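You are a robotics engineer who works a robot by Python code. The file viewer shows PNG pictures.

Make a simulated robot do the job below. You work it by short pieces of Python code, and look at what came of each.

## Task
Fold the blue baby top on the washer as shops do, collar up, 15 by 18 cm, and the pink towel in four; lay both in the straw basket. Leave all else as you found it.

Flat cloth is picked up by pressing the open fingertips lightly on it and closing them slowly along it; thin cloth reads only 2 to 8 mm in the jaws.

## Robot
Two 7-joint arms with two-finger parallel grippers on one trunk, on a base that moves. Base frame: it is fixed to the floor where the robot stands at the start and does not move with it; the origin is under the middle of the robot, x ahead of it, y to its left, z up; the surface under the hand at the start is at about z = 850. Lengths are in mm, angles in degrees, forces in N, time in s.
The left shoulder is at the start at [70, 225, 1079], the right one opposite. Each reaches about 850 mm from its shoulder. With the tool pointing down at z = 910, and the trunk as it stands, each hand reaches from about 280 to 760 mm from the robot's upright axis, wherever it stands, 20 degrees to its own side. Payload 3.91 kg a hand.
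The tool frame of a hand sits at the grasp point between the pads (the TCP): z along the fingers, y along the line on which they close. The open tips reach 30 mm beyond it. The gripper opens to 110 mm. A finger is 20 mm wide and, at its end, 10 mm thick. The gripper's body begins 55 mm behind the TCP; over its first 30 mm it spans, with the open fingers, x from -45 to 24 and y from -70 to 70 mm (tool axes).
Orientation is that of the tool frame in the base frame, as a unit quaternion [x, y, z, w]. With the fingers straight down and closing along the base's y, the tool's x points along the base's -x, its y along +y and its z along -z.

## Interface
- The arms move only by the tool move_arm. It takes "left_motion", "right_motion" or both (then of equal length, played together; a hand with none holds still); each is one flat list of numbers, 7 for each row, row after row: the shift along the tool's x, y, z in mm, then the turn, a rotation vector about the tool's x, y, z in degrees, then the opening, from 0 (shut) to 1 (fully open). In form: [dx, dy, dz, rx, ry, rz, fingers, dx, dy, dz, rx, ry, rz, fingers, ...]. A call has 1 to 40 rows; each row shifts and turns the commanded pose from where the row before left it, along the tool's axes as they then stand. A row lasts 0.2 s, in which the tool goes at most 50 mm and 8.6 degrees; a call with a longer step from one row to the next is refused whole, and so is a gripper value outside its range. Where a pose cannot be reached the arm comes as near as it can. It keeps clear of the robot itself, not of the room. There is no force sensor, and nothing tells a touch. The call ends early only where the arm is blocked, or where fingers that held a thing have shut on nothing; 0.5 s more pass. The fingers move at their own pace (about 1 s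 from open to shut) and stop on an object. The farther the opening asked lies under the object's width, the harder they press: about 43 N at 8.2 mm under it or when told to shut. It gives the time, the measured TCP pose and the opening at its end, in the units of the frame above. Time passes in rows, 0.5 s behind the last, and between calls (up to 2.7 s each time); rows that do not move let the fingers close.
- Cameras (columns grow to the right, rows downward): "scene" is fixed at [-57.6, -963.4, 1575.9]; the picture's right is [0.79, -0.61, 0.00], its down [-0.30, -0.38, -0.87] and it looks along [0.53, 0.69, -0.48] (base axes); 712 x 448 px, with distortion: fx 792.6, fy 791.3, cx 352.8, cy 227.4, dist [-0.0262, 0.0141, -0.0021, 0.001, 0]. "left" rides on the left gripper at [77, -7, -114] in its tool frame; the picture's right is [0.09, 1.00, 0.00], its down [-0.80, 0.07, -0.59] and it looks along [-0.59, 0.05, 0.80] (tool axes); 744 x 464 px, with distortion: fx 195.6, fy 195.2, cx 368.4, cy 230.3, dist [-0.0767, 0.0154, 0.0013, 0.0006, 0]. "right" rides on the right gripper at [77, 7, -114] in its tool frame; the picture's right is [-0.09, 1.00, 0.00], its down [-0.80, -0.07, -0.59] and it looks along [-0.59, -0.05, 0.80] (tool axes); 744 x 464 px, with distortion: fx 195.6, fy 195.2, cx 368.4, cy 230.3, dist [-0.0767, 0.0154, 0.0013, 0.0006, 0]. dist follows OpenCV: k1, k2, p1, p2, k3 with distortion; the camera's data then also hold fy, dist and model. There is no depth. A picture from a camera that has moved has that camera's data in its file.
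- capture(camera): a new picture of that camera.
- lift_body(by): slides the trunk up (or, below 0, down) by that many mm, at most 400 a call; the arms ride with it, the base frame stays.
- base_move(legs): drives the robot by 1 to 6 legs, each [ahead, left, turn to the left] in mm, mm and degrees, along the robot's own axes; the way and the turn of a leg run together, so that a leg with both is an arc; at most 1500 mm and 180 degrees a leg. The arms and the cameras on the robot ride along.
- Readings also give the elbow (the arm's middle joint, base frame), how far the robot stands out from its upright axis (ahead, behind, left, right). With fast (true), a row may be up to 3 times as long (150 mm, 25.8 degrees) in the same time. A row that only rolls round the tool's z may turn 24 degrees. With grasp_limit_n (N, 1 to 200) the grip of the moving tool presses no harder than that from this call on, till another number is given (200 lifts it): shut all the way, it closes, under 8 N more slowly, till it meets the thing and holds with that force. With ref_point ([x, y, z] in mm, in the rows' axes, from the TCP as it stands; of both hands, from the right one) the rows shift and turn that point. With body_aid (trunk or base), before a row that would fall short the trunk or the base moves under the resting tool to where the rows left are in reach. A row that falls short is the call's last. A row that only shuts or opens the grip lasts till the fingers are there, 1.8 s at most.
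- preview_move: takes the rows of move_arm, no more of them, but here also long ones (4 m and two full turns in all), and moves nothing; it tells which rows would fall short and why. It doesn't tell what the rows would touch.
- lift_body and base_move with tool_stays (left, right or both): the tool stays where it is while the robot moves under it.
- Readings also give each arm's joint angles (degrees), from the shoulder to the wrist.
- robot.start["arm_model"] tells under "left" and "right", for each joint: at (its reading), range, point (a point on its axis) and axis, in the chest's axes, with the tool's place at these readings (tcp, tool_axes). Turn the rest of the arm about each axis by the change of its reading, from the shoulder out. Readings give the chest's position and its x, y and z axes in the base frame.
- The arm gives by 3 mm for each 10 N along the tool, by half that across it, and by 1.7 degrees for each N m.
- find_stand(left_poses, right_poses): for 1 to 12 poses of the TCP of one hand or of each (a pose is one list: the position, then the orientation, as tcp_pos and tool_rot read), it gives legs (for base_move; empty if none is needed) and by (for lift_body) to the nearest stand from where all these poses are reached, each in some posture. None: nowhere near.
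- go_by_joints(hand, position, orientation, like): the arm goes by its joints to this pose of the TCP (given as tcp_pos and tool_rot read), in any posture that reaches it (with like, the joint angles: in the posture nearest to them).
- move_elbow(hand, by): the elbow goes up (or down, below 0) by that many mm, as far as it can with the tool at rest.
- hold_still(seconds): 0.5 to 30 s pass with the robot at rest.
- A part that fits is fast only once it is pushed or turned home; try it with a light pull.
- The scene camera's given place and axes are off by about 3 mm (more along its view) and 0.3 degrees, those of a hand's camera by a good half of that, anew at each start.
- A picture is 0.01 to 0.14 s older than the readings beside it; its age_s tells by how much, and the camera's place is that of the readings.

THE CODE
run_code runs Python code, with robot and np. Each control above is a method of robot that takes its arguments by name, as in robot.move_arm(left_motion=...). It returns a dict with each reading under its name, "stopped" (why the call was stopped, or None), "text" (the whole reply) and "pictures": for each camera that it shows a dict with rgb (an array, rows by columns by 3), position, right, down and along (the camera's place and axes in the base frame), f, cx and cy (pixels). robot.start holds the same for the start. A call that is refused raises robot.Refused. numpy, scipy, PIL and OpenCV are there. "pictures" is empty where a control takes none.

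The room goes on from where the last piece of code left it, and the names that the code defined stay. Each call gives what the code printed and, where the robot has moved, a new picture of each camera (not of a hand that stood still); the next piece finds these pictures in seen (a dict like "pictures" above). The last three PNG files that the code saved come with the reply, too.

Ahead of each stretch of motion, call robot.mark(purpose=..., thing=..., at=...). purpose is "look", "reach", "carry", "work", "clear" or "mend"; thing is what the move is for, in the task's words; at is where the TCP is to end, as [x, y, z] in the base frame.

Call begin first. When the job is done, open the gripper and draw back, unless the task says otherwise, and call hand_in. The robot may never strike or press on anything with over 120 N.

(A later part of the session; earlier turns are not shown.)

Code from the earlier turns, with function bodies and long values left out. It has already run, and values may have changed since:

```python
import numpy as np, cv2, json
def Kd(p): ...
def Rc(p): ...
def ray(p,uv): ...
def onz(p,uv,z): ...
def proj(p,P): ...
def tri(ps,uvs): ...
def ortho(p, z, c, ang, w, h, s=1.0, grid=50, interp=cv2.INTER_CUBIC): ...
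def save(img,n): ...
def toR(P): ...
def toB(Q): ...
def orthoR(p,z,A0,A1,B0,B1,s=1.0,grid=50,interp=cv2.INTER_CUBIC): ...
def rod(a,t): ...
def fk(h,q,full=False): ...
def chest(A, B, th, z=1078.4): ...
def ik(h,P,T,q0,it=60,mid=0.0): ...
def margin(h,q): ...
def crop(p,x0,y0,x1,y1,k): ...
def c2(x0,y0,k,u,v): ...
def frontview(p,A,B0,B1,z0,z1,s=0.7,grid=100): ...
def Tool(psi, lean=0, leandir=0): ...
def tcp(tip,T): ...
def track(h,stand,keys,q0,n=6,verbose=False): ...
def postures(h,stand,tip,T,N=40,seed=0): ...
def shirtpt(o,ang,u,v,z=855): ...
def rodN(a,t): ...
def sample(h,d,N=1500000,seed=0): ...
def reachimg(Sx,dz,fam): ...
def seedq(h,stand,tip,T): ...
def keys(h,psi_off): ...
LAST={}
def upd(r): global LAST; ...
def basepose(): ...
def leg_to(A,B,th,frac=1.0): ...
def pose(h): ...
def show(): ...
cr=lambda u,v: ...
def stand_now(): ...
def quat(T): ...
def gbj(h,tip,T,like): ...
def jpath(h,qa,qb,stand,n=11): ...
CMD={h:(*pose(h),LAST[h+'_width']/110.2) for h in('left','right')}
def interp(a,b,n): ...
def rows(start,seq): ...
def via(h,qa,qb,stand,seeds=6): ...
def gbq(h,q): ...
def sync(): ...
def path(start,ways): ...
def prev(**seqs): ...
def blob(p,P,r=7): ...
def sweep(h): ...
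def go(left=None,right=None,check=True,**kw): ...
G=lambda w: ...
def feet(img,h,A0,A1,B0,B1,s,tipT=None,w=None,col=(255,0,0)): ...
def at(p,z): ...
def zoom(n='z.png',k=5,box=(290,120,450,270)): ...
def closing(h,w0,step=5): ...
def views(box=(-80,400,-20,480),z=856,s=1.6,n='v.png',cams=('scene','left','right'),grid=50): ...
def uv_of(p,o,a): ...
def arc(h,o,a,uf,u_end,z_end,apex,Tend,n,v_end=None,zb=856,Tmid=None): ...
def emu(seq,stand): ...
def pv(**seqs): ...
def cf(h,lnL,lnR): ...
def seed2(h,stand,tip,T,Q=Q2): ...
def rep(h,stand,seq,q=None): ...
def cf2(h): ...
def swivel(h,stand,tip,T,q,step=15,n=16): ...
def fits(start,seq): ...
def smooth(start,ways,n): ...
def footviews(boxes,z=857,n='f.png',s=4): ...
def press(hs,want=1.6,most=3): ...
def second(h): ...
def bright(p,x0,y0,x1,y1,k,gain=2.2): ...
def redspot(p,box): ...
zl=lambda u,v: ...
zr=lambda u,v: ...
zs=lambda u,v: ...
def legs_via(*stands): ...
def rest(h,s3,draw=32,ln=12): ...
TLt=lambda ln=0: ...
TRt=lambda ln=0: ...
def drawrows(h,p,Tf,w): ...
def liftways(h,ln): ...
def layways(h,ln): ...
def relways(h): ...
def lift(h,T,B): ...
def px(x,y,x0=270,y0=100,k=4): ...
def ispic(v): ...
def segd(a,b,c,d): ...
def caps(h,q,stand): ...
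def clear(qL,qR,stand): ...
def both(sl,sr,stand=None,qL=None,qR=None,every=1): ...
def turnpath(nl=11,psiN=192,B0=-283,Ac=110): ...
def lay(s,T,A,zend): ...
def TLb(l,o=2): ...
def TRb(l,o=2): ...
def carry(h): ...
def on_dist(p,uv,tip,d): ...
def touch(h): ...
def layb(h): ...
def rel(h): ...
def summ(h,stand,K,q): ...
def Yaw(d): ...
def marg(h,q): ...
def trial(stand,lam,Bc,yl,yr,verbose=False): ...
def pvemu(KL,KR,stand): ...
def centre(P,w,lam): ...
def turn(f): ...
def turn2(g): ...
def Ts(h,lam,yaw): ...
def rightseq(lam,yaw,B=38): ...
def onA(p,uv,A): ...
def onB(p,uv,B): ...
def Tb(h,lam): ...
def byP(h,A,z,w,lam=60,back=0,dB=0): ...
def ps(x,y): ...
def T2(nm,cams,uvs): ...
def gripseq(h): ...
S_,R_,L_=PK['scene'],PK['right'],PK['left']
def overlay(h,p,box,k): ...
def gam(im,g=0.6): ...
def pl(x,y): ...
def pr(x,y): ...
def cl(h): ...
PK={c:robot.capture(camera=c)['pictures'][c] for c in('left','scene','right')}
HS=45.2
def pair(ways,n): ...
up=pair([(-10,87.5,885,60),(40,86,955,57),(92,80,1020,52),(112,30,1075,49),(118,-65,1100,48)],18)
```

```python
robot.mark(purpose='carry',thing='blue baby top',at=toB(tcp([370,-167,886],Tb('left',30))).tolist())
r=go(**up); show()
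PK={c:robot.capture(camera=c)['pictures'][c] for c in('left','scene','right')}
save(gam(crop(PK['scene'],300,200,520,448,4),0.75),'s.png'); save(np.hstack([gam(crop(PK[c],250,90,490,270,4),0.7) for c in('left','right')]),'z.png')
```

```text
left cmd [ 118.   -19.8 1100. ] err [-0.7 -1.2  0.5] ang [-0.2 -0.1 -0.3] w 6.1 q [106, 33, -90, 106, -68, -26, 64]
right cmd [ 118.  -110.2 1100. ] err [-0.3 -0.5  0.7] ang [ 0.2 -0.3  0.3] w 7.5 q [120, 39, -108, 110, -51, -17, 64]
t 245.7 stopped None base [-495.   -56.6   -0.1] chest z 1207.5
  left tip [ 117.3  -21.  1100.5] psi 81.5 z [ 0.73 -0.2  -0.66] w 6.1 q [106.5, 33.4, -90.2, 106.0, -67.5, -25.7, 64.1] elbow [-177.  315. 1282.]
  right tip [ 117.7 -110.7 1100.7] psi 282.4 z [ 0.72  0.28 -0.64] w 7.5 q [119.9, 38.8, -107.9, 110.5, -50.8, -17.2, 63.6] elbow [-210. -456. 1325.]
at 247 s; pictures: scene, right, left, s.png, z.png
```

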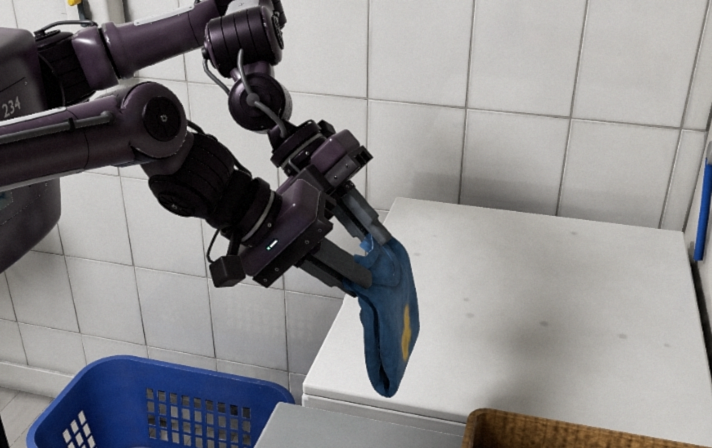

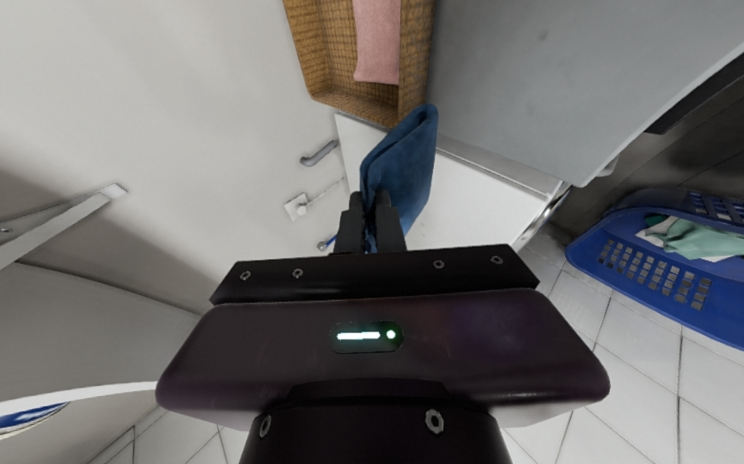

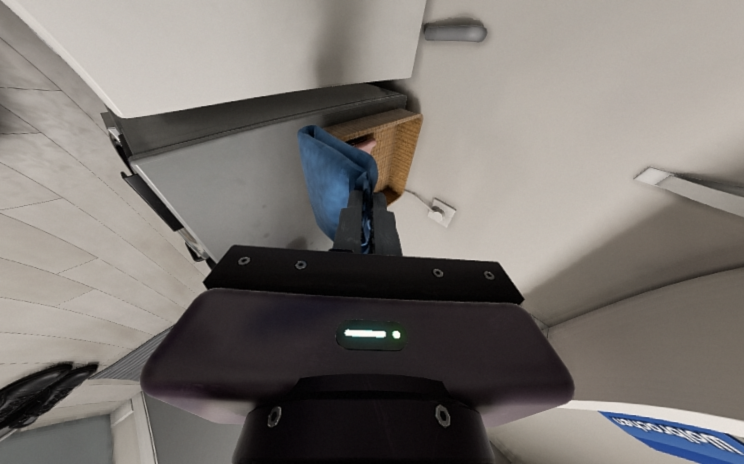

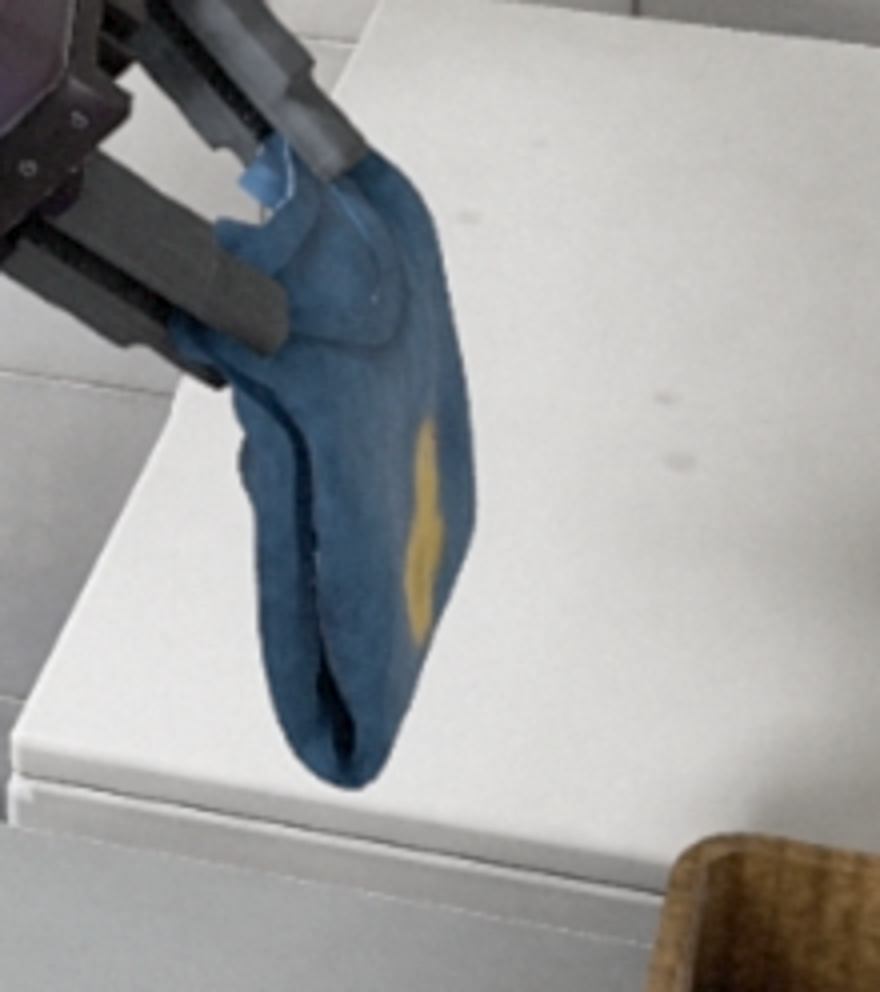

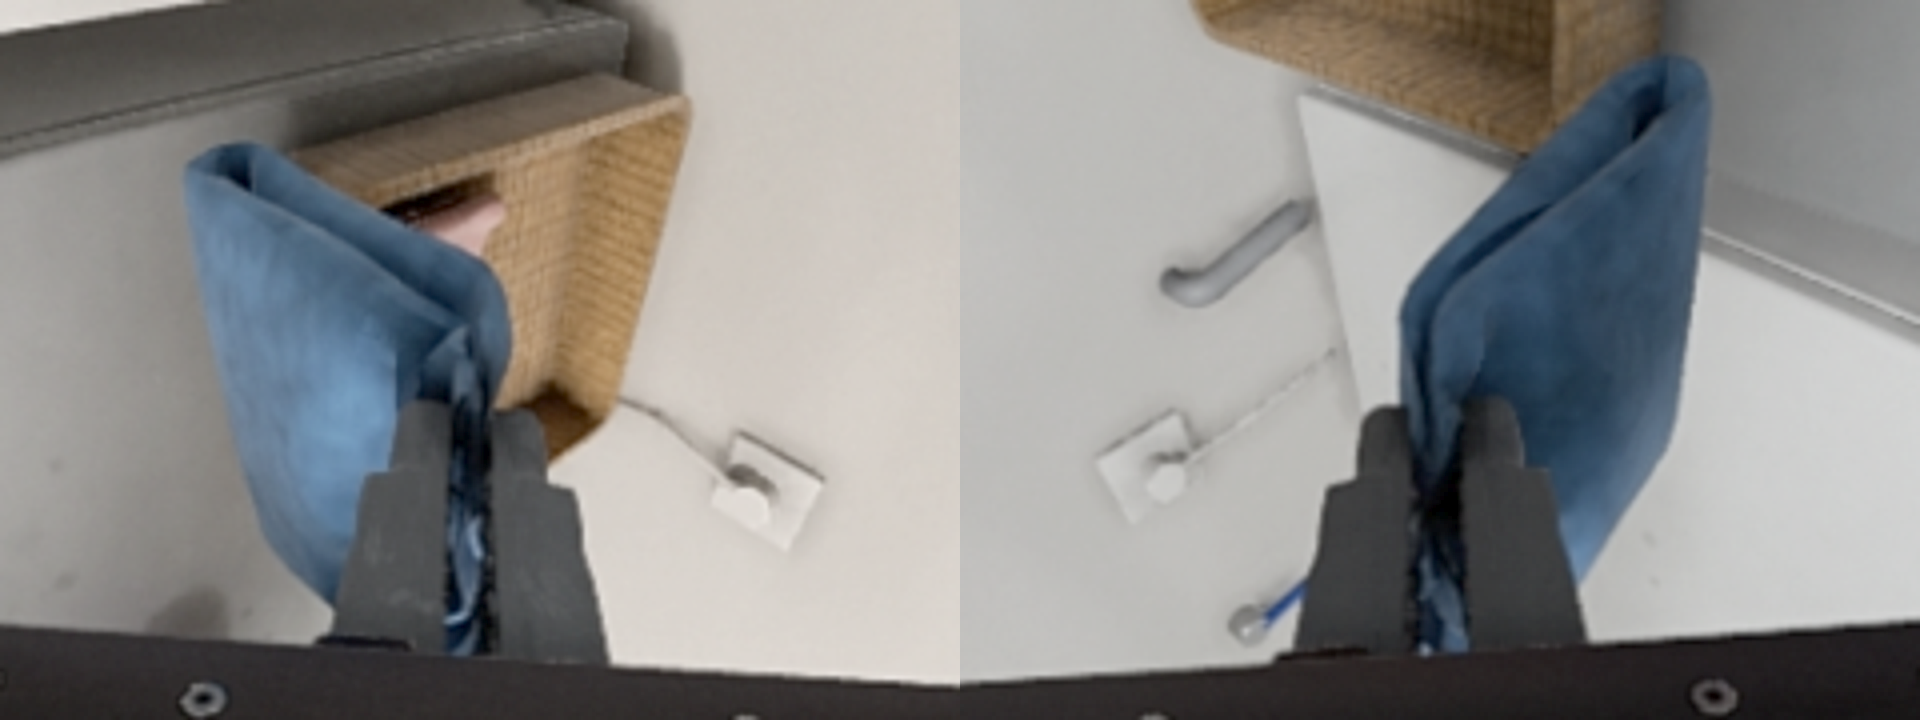

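```python
show()
S_,R_,L_=[robot.capture(camera=c)['pictures'][c] for c in('scene','right','left')]
def pl(x,y): return (250+x/4-0.5,90+y/4-0.5)
def pr(x,y): return (250+(x-960)/4-0.5,90+y/4-0.5)
def ps(x,y): return (300+x/4-0.5,200+y/4-0.5)
T2('fold right corner',[S_,R_],[ps(352,785),pr(1672,60)])
T2('fold left corner',[S_,L_],[ps(462,560),pl(218,148)])
print([onB(L_,pl(218,148),b) for b in (0,6,12)],[onB(R_,pr(1672,60),b) for b in (-128,-134,-140)])
SB=(-345,-203,0,LAST['chest position'][2])
W=[(268,-211.5,1100,48),(400,-212,1085,52),(480,-212,1030,58),(486,-212,1000,58),(440,-212,945,47),(392,-212,902,35),(370,-212,886,30)]
KL=[([A,B+HS,z],Tb('left',l)) for A,B,z,l in W]; KR=[([A,B-HS,z],Tb('right',l)) for A,B,z,l in W]
print(pvemu(KL,KR,SB))
summ('left',SB,KL,LAST['left_joint angles']); summ('right',SB,KR,LAST['right_joint angles']);
```

```text
t 245.7 stopped None base [-495.   -56.6   -0.1] chest z 1207.5
  left tip [ 117.3  -21.  1100.5] psi 81.5 z [ 0.73 -0.2  -0.66] w 6.1 q [106.5, 33.4, -90.2, 106.0, -67.5, -25.7, 64.1] elbow [-177.  315. 1282.]
  right tip [ 117.7 -110.7 1100.7] psi 282.4 z [ 0.72  0.28 -0.64] w 7.5 q [119.9, 38.8, -107.9, 110.5, -50.8, -17.2, 63.6] elbow [-210. -456. 1325.]
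fold right corner [ 149.7 -144.4  985.2] [2.1, 2.1]
fold left corner [152.5  -6.5 964.1] [2.5, 2.5]
[array([139.4,   0. , 981.3]), array([130.7,   6. , 995.7]), array([ 121.9,   12. , 1010.1])] [array([ 175.9, -128. ,  942.3]), array([ 166.6, -134. ,  956.5]), array([ 157.4, -140. ,  970.6])]
every row is in reach
    l [ 268 -166 1100] [109  32 -94 105 -65 -24  65] 0.0 0.0 elb [ -28  166 1292]
    l [ 400 -167 1085] [ 94  23 -85  75 -52 -27  35] 0.0 0.0 elb [   4  124 1232]
    l [ 480 -167 1030] [ 81  15 -77  54 -32 -29   8] 0.0 0.0 elb [  14   82 1166]
    l [ 486 -167 1000] [ 74  13 -70  51 -28 -30  -2] 0.0 0.0 elb [  10   72 1136]
    l [ 440 -167  945] [ 69  14 -63  55 -39 -35   1] 0.0 0.0 elb [   1   78 1111]
    l [ 392 -167  902] [ 66  13 -57  55 -53 -38   7] 0.0 0.0 elb [  -2   73 1099]
    l [ 370 -167  886] [ 66  12 -57  55 -59 -38  11] 0.0 0.0 elb [  -3   72 1097]
    r [ 268 -257 1100] [111  40 -98 108 -56 -20  59] 0.0 0.0 elb [ -51 -605 1293]
    r [ 400 -257 1085] [ 92  30 -82  78 -49 -23  30] 0.0 0.0 elb [  -8 -558 1220]
    r [ 480 -257 1030] [ 79  20 -74  56 -32 -22   5] 0.0 0.0 elb [   7 -510 1160]
    r [ 486 -257 1000] [ 73  17 -68  53 -29 -23  -4] 0.0 0.0 elb [   4 -499 1132]
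    r [ 440 -257  945] [ 68  19 -62  57 -40 -28   0] 0.0 0.0 elb [  -5 -506 1110]
    r [ 392 -257  902] [ 67  18 -60  58 -53 -29   8] 0.0 0.0 elb [  -7 -505 1103]
    r [ 370 -257  886] [ 68  19 -64  58 -57 -25  14] 0.0 0.0 elb [  -5 -508 1110]
at 252 s; pictures: scene
```

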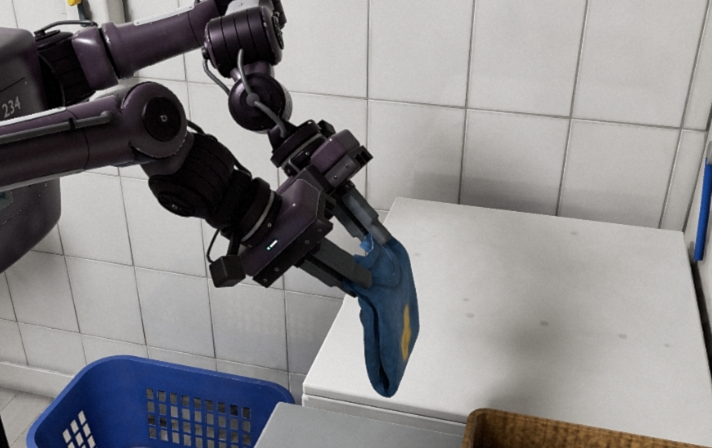

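```python
robot.mark(purpose='carry',thing='blue baby top',at=toB(tcp([370,-167,886],Tb('left',30))).tolist())
r=upd(robot.base_move(legs=legs_via((-345,-203,0)))); print(r['stopped']); sync(); show()
PK={c:robot.capture(camera=c)['pictures'][c] for c in('left','scene','right')}
save(np.hstack([orthoR(PK[c],927,200,560,-370,-30,2,50) for c in('left','right')]),'v.png')
```

```text
None
t 254.5 stopped None base [-346.4 -201.4    0.3] chest z 1207.9
  left tip [ 266.5 -165.9 1100.1] psi 81.6 z [ 0.73 -0.19 -0.66] w 6.1 q [106.6, 33.2, -90.2, 106.0, -67.8, -25.7, 64.2] elbow [ -28.  170. 1283.]
  right tip [ 266.8 -255.7 1100.5] psi 282.3 z [ 0.71  0.28 -0.64] w 7.5 q [121.0, 38.4, -109.1, 110.4, -50.4, -16.3, 64.2] elbow [ -61. -599. 1330.]
at 255 s; pictures: scene, right, left, v.png
```

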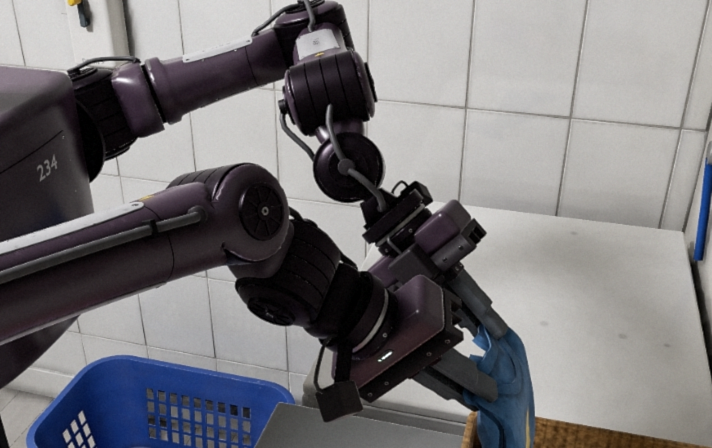

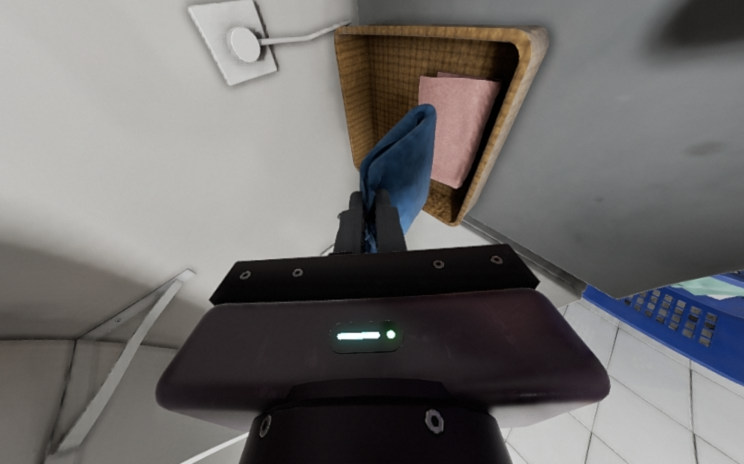

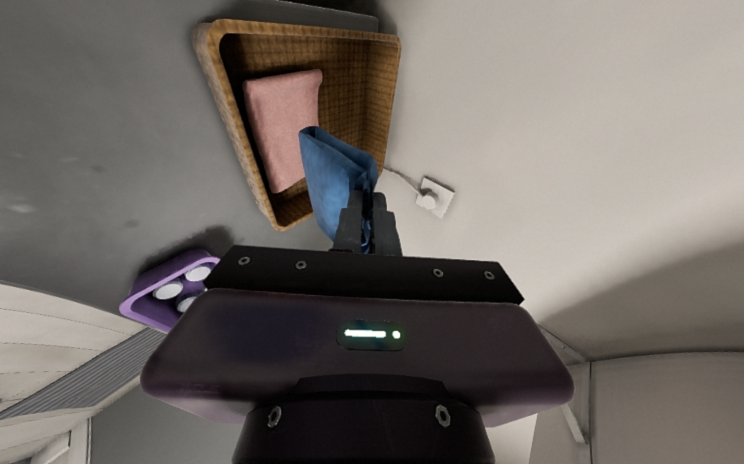

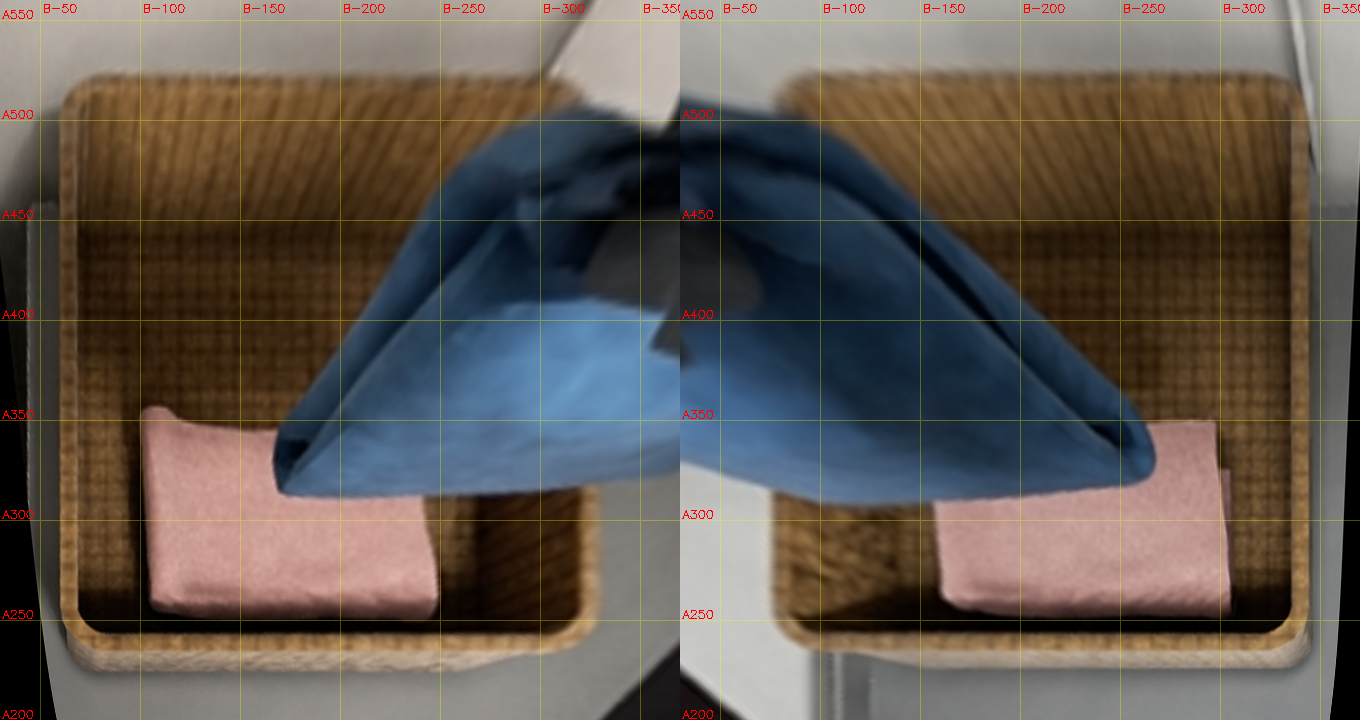

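```python
HS=45.0
dn=pair([(345,-210.5,1088,51),(420,-210,1058,56),(455,-210,1015,58),(455,-210,990,58),(429,-210,968,53)],14)
print(len(dn['left']),pv(**dn))
r=go(**dn)
PK={c:robot.capture(camera=c)['pictures'][c] for c in('left','scene','right')}
save(np.hstack([gam(crop(PK[c],250,70,490,270,4),0.6) for c in('left','right')]),'z.png')
```

```text
14 every row is in reach
left cmd [ 429. -165.  968.] err [0.  1.2 0.9] ang [-0.  -0.4  0. ] w 6.1 q [91, 21, -104, 70, -31, -24, 35]
right cmd [ 429. -255.  968.] err [0.2 1.1 1.2] ang [-0.  -0.3 -0.1] w 7.5 q [99, 22, -118, 72, -22, -15, 43]
at 260 s; pictures: scene, right, left, z.png
```

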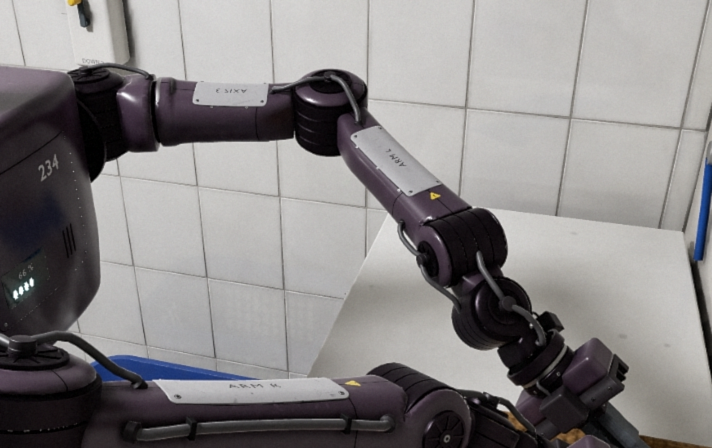

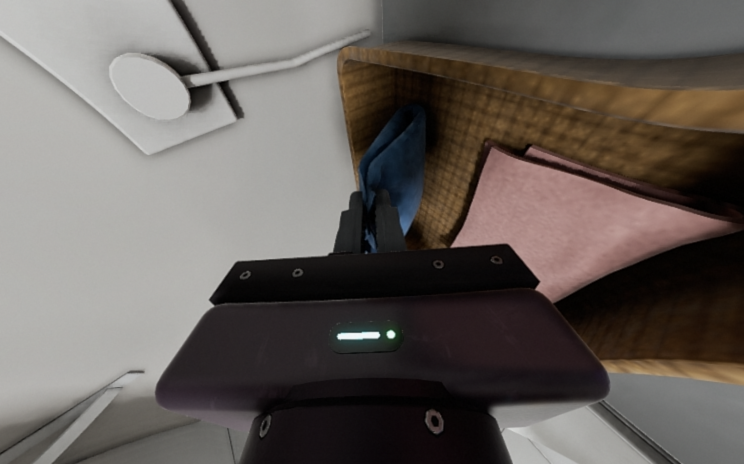

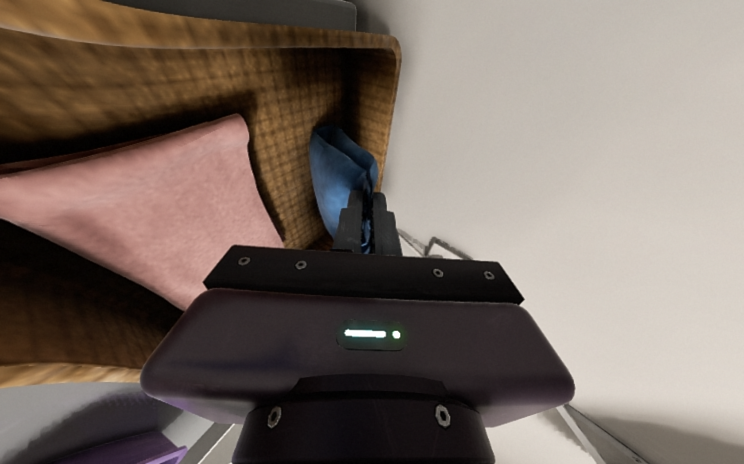

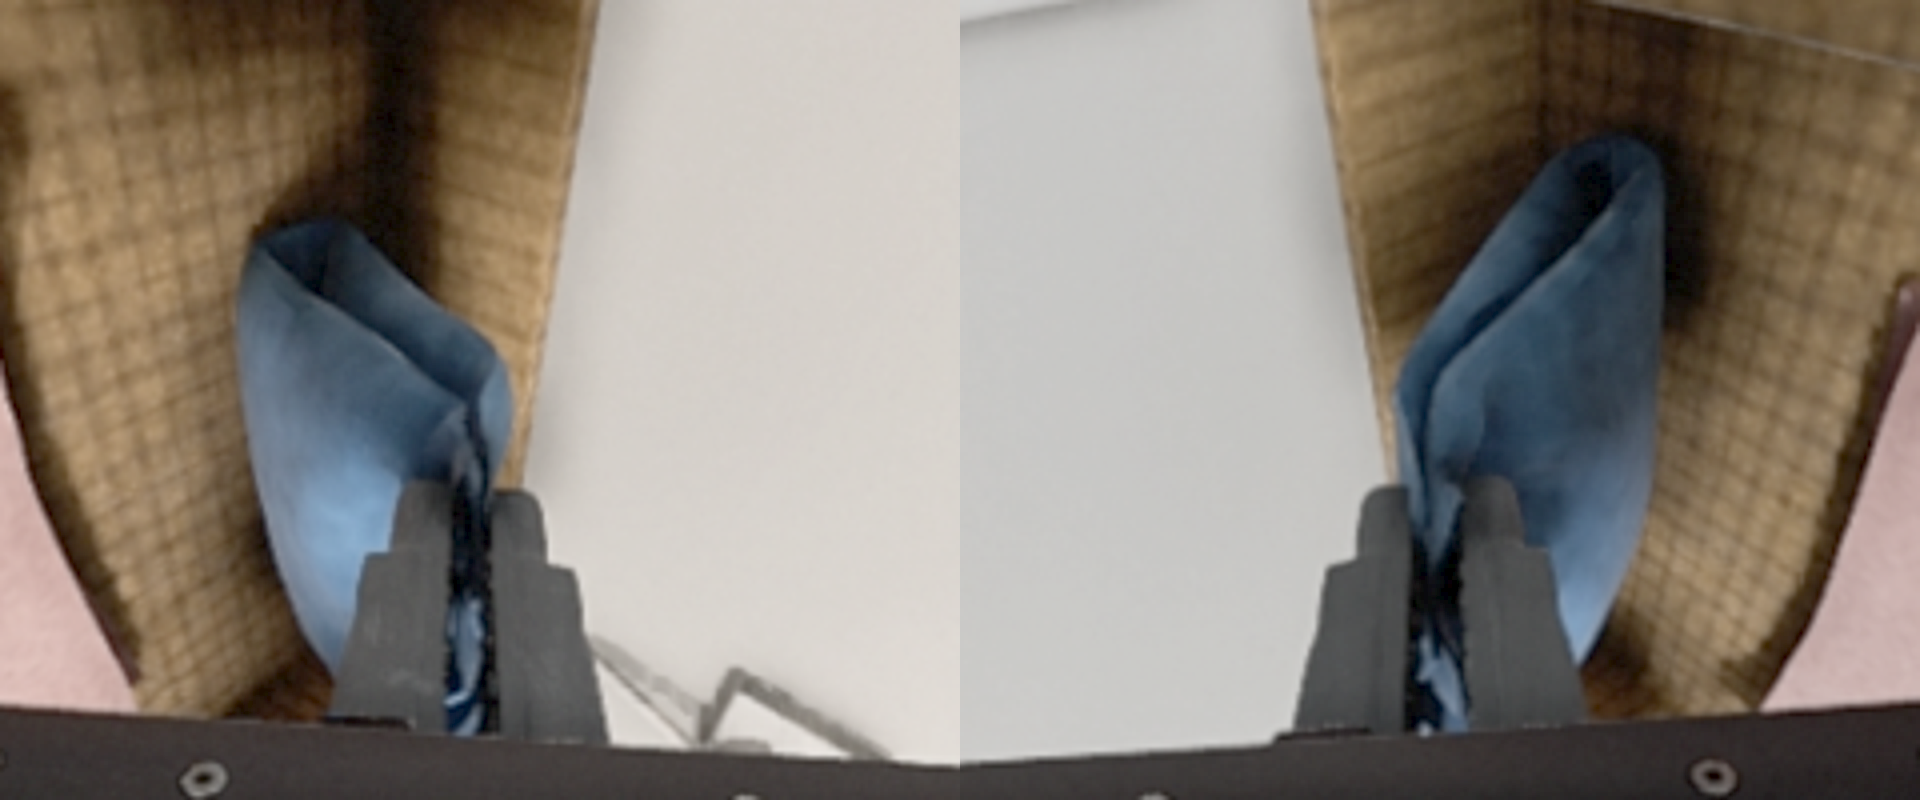

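```python
S_,R_,L_=PK['scene'],PK['right'],PK['left']
def pl(x,y): return (250+x/4-0.5,70+y/4-0.5)
def pr(x,y): return (250+(x-960)/4-0.5,70+y/4-0.5)
for nm,p,uv in [('L low',L_,pl(250,245)),('L apex',L_,pl(290,226)),('L up',L_,pl(335,218)),('R low',R_,pr(1660,165)),('R apex',R_,pr(1625,138)),('floor/far wall L',L_,pl(400,100)),('floor/far wall R',R_,pr(1540,80))]:
    print(nm,[toR(onz(p,[uv],z)[0]).round(0).tolist() for z in (859,866,875)])
print('knee L',onB(L_,pl(510,380),-145),onB(L_,pl(470,400),-142),'knee R',onB(R_,pr(1400,385),-275),onB(R_,pr(1440,365),-280))
save(np.hstack([gam(orthoR(PK[c],860,330,560,-350,-60,2.6,50)) for c in('left','right')]),'v.png')
```

```text
L low [[467.0, -146.0, 859.0], [462.0, -143.0, 866.0], [455.0, -139.0, 875.0]]
L apex [[482.0, -145.0, 859.0], [476.0, -141.0, 866.0], [468.0, -137.0, 875.0]]
L up [[501.0, -147.0, 859.0], [494.0, -143.0, 866.0], [485.0, -139.0, 875.0]]
R low [[471.0, -284.0, 859.0], [465.0, -288.0, 866.0], [458.0, -292.0, 875.0]]
R apex [[483.0, -288.0, 859.0], [477.0, -291.0, 866.0], [469.0, -295.0, 875.0]]
floor/far wall L [[529.0, -118.0, 859.0], [521.0, -116.0, 866.0], [511.0, -113.0, 875.0]]
floor/far wall R [[516.0, -296.0, 859.0], [509.0, -299.0, 866.0], [499.0, -302.0, 875.0]]
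knee L [ 456.2 -145.   956.4] [ 438.9 -142.   958.4] knee R [ 449.8 -275.   959.9] [ 443.2 -280.   954. ]
at 260 s; pictures: v.png
```

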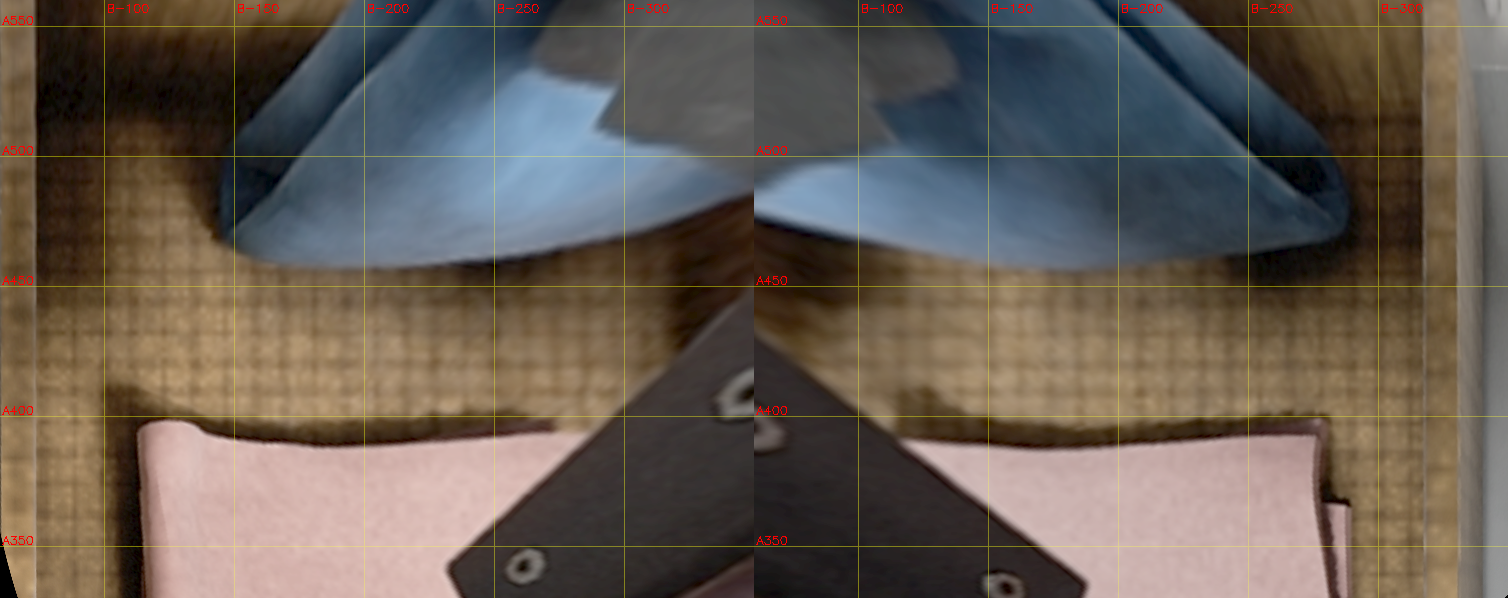

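```python
def rimclear(tip,T):
    g=np.array(np.meshgrid([-45,-10,24],np.linspace(-73,73,21),np.linspace(-135,-85,11))).reshape(3,-1).T
    P=np.array(tip)+g@T.T
    dn=np.hypot(np.clip(np.maximum(P[:,0]-245,234-P[:,0]),0,None),np.clip(P[:,2]-927,0,None)).min()
    dr=np.hypot(np.clip(np.maximum(P[:,1]+328,-342-P[:,1]),0,None),np.clip(P[:,2]-927,0,None)).min()
    dl=np.hypot(np.clip(np.maximum(-78-P[:,1],P[:,1]+62),0,None),np.clip(P[:,2]-927,0,None)).min()
    return round(min(dn,dr,dl),1)
ly=pair([(404,-210,954,47),(378,-210,933,40),(360,-210,913,33),(351,-210,903,28)],9)
print([ (rimclear(a[0],a[1]),rimclear(b[0],b[1])) for a,b in zip(ly['left'],ly['right'])])
if min(rimclear(w[0],w[1]) for h in ly for w in ly[h])>=5:
    r=go(**ly)
    PK={c:robot.capture(camera=c)['pictures'][c] for c in('left','scene','right')}
    save(np.hstack([gam(crop(PK[c],270,70,510,270,4),0.6) if c=='left' else gam(crop(PK[c],230,70,470,270,4),0.6) for c in('left','right')]),'z.png')
    save(np.hstack([gam(orthoR(PK[c],872,280,540,-340,-80,2.6,50)) for c in('left','right')]),'v.png')
```

```text
[(np.float64(55.8), np.float64(38.1)), (np.float64(55.3), np.float64(37.3)), (np.float64(53.9), np.float64(36.1)), (np.float64(45.1), np.float64(34.2)), (np.float64(35.5), np.float64(31.9)), (np.float64(26.7), np.float64(26.8)), (np.float64(19.3), np.float64(19.0)), (np.float64(14.5), np.float64(13.4)), (np.float64(12.2), np.float64(10.2))]
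left cmd [ 351. -165.  903.] err [1.  0.5 0.1] ang [ 0.  -0.  -0.1] w 6.1 q [89, 18, -98, 65, -55, -10, 43]
right cmd [ 351. -255.  903.] err [1.9 0.6 0.3] ang [-0.1  0.1  0.1] w 7.1 q [98, 21, -115, 71, -41, 2, 51]
at 263 s; pictures: scene, right, left, z.png, v.png
```

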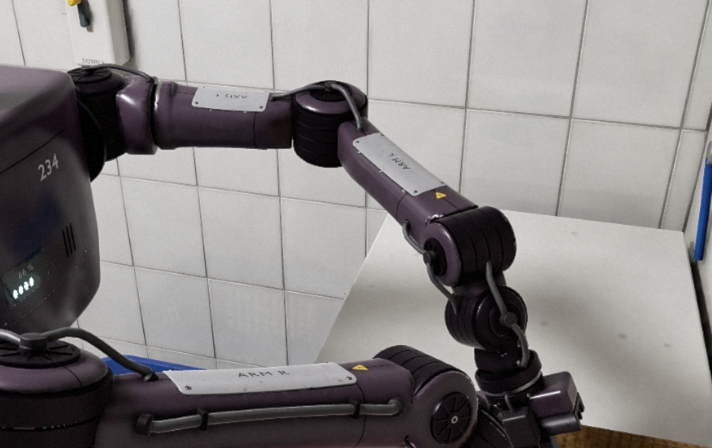

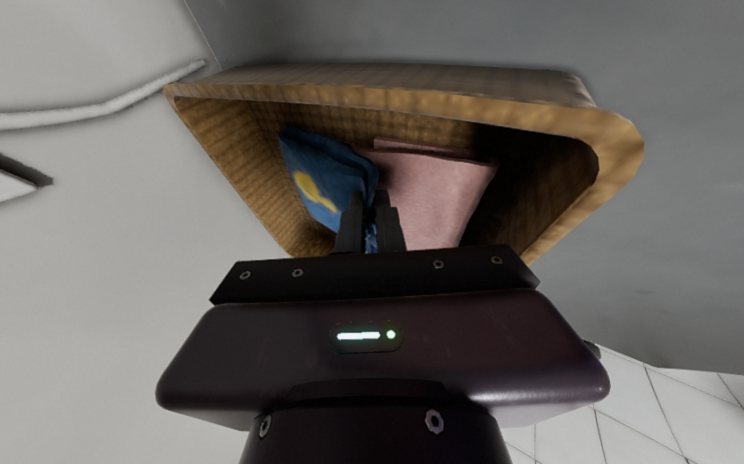

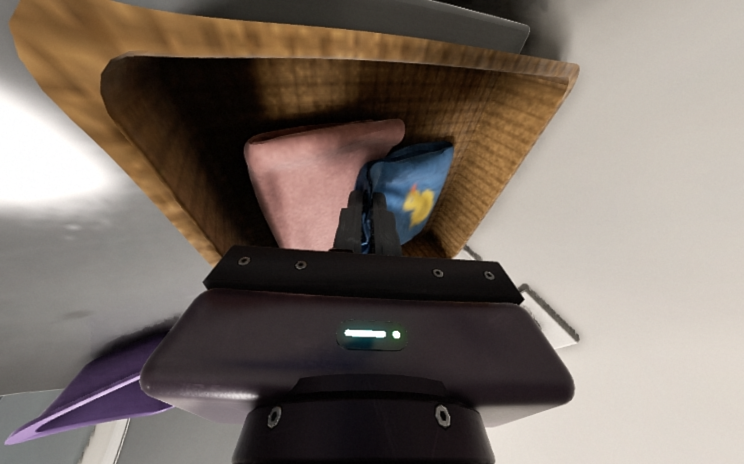

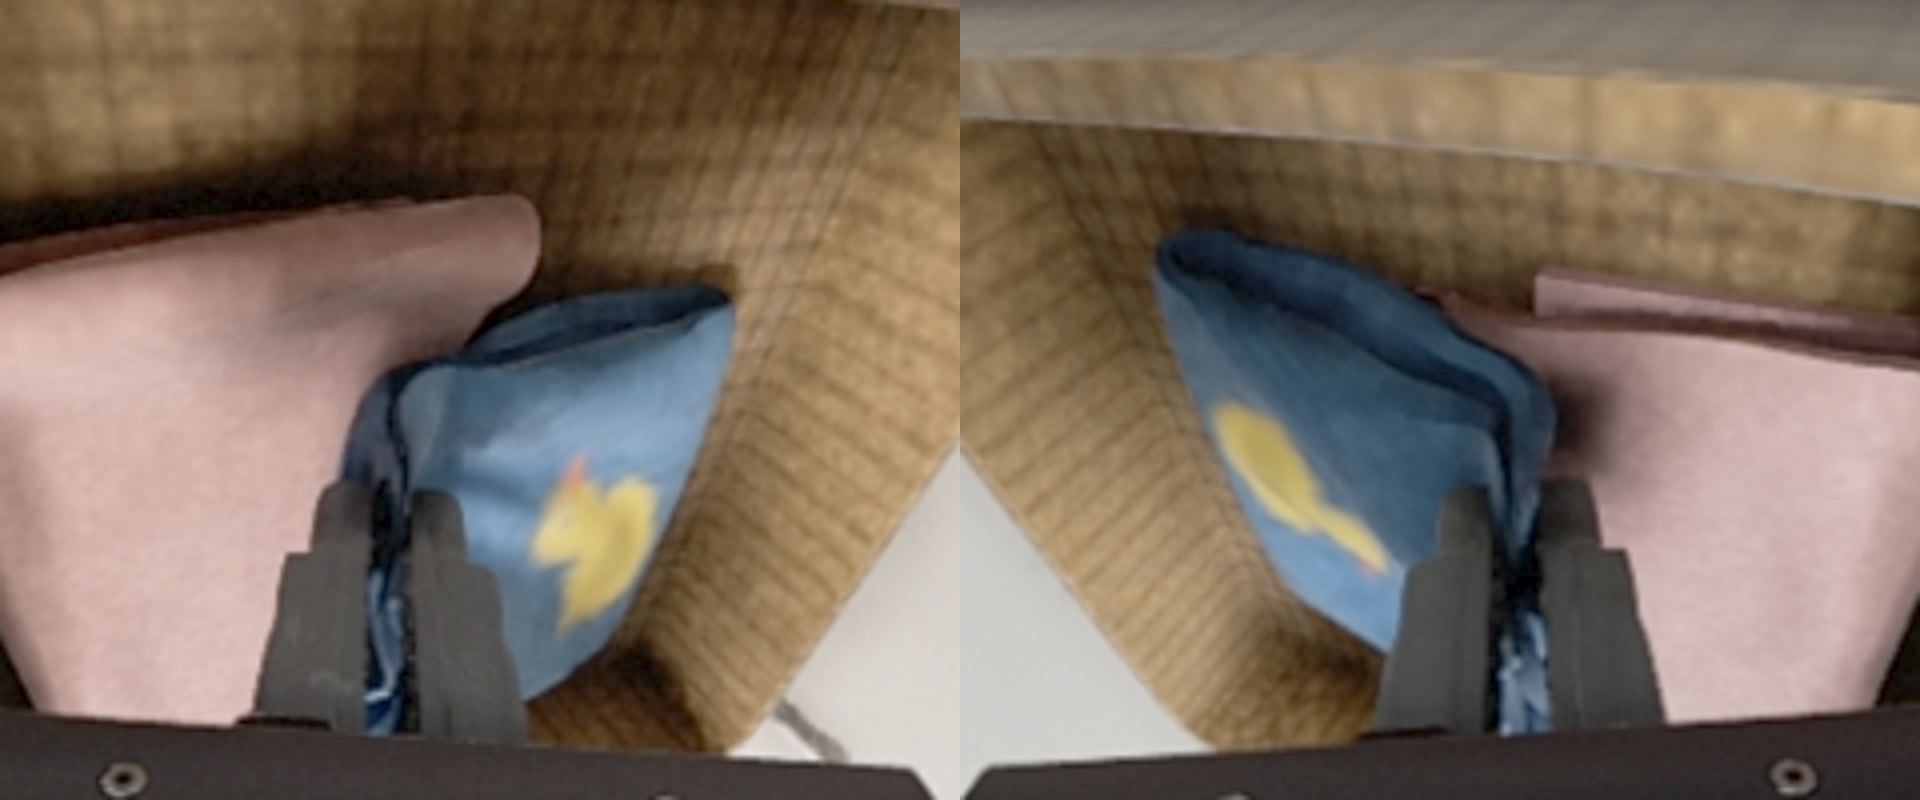

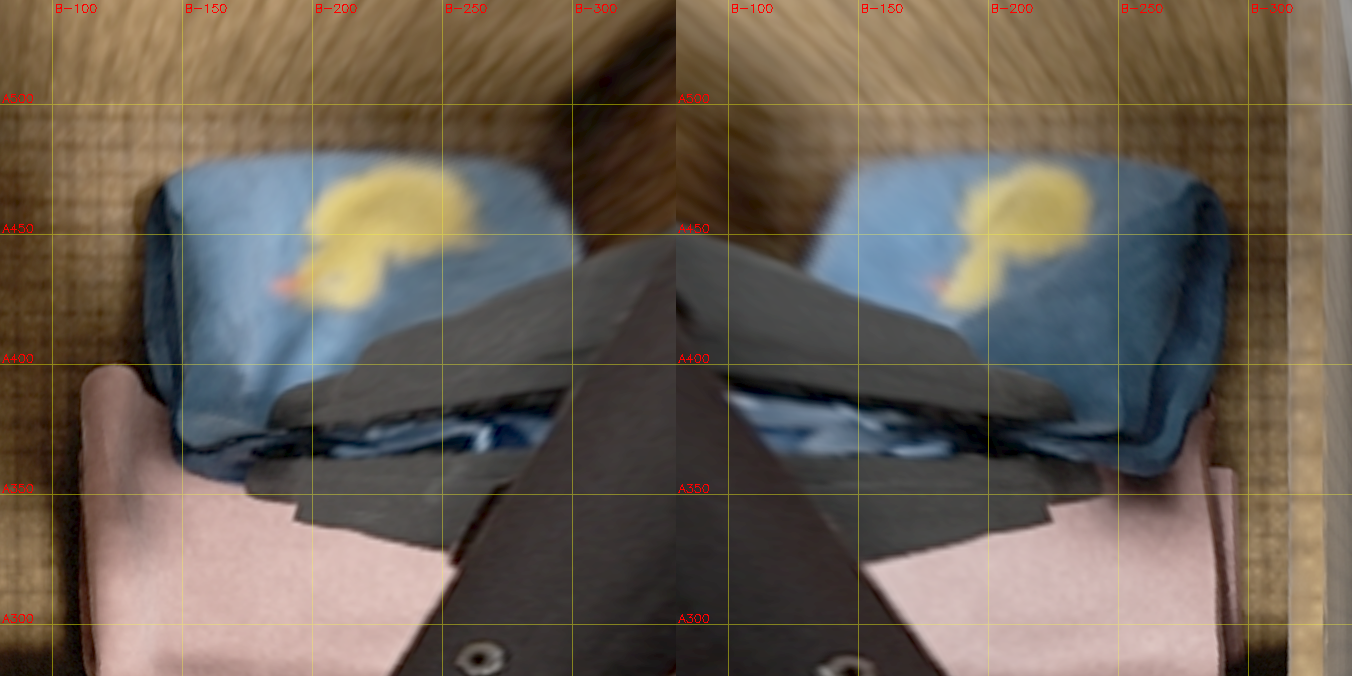

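```python
def seqW(W):
    out={}
    for h,sg in (('left',1),('right',-1)):
        out[h]=path(CMD[h],[([A,B+sg*hs,z],Tb(h,lam),G(w),n) for A,B,z,lam,w,hs,n in W])
    return out
rl=seqW([(345,-210,897,24,0,45,1),(341,-210,895,21,20,45,2),(335,-210,894,19,30,45,2),(323,-210,893,14,36,45,2),(309,-210,896,10,36,45,2)])
print([(rimclear(a[0],a[1]),rimclear(b[0],b[1])) for a,b in zip(rl['left'],rl['right'])])
out={}
for h,sg in (('left',1),('right',-1)):
    out[h]=smooth(rl[h][-1],[([304,-210+sg*46,925],Tb(h,10),G(36)),([296,-210+sg*52,975],Tb(h,12),G(40))],4)
robot.mark(purpose='clear',thing='blue baby top',at=toB(tcp(out['left'][-1][0],out['left'][-1][1])).tolist())
r=go(left=rl['left']+out['left'],right=rl['right']+out['right'])
PK={c:robot.capture(camera=c)['pictures'][c] for c in('left','scene','right')}
save(np.hstack([gam(crop(PK[c],290,70,530,270,4),0.6) if c=='left' else gam(crop(PK[c],210,70,450,270,4),0.6) for c in('left','right')]),'z.png')
save(np.hstack([gam(orthoR(PK[c],875,240,540,-340,-80,2.6,50)) for c in('left','right')]),'v.png')
```

```text
[(np.float64(12.4), np.float64(9.3)), (np.float64(13.9), np.float64(10.6)), (np.float64(15.5), np.float64(12.0)), (np.float64(16.6), np.float64(13.1)), (np.float64(17.8), np.float64(14.2)), (np.float64(21.4), np.float64(17.8)), (np.float64(24.9), np.float64(21.2)), (np.float64(30.0), np.float64(26.3)), (np.float64(35.4), np.float64(31.7))]
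left cmd [ 296. -158.  975.] err [ 0.2  1.2 -0.2] ang [0.3 0.  0.2] w 39.4 q [101, 16, -100, 64, -72, 11, 50]
right cmd [ 296. -262.  975.] err [1.  1.2 0.4] ang [ 0.1 -0.1 -0.1] w 39.4 q [108, 21, -112, 71, -59, 20, 55]
at 266 s; pictures: scene, right, left, z.png, v.png
```

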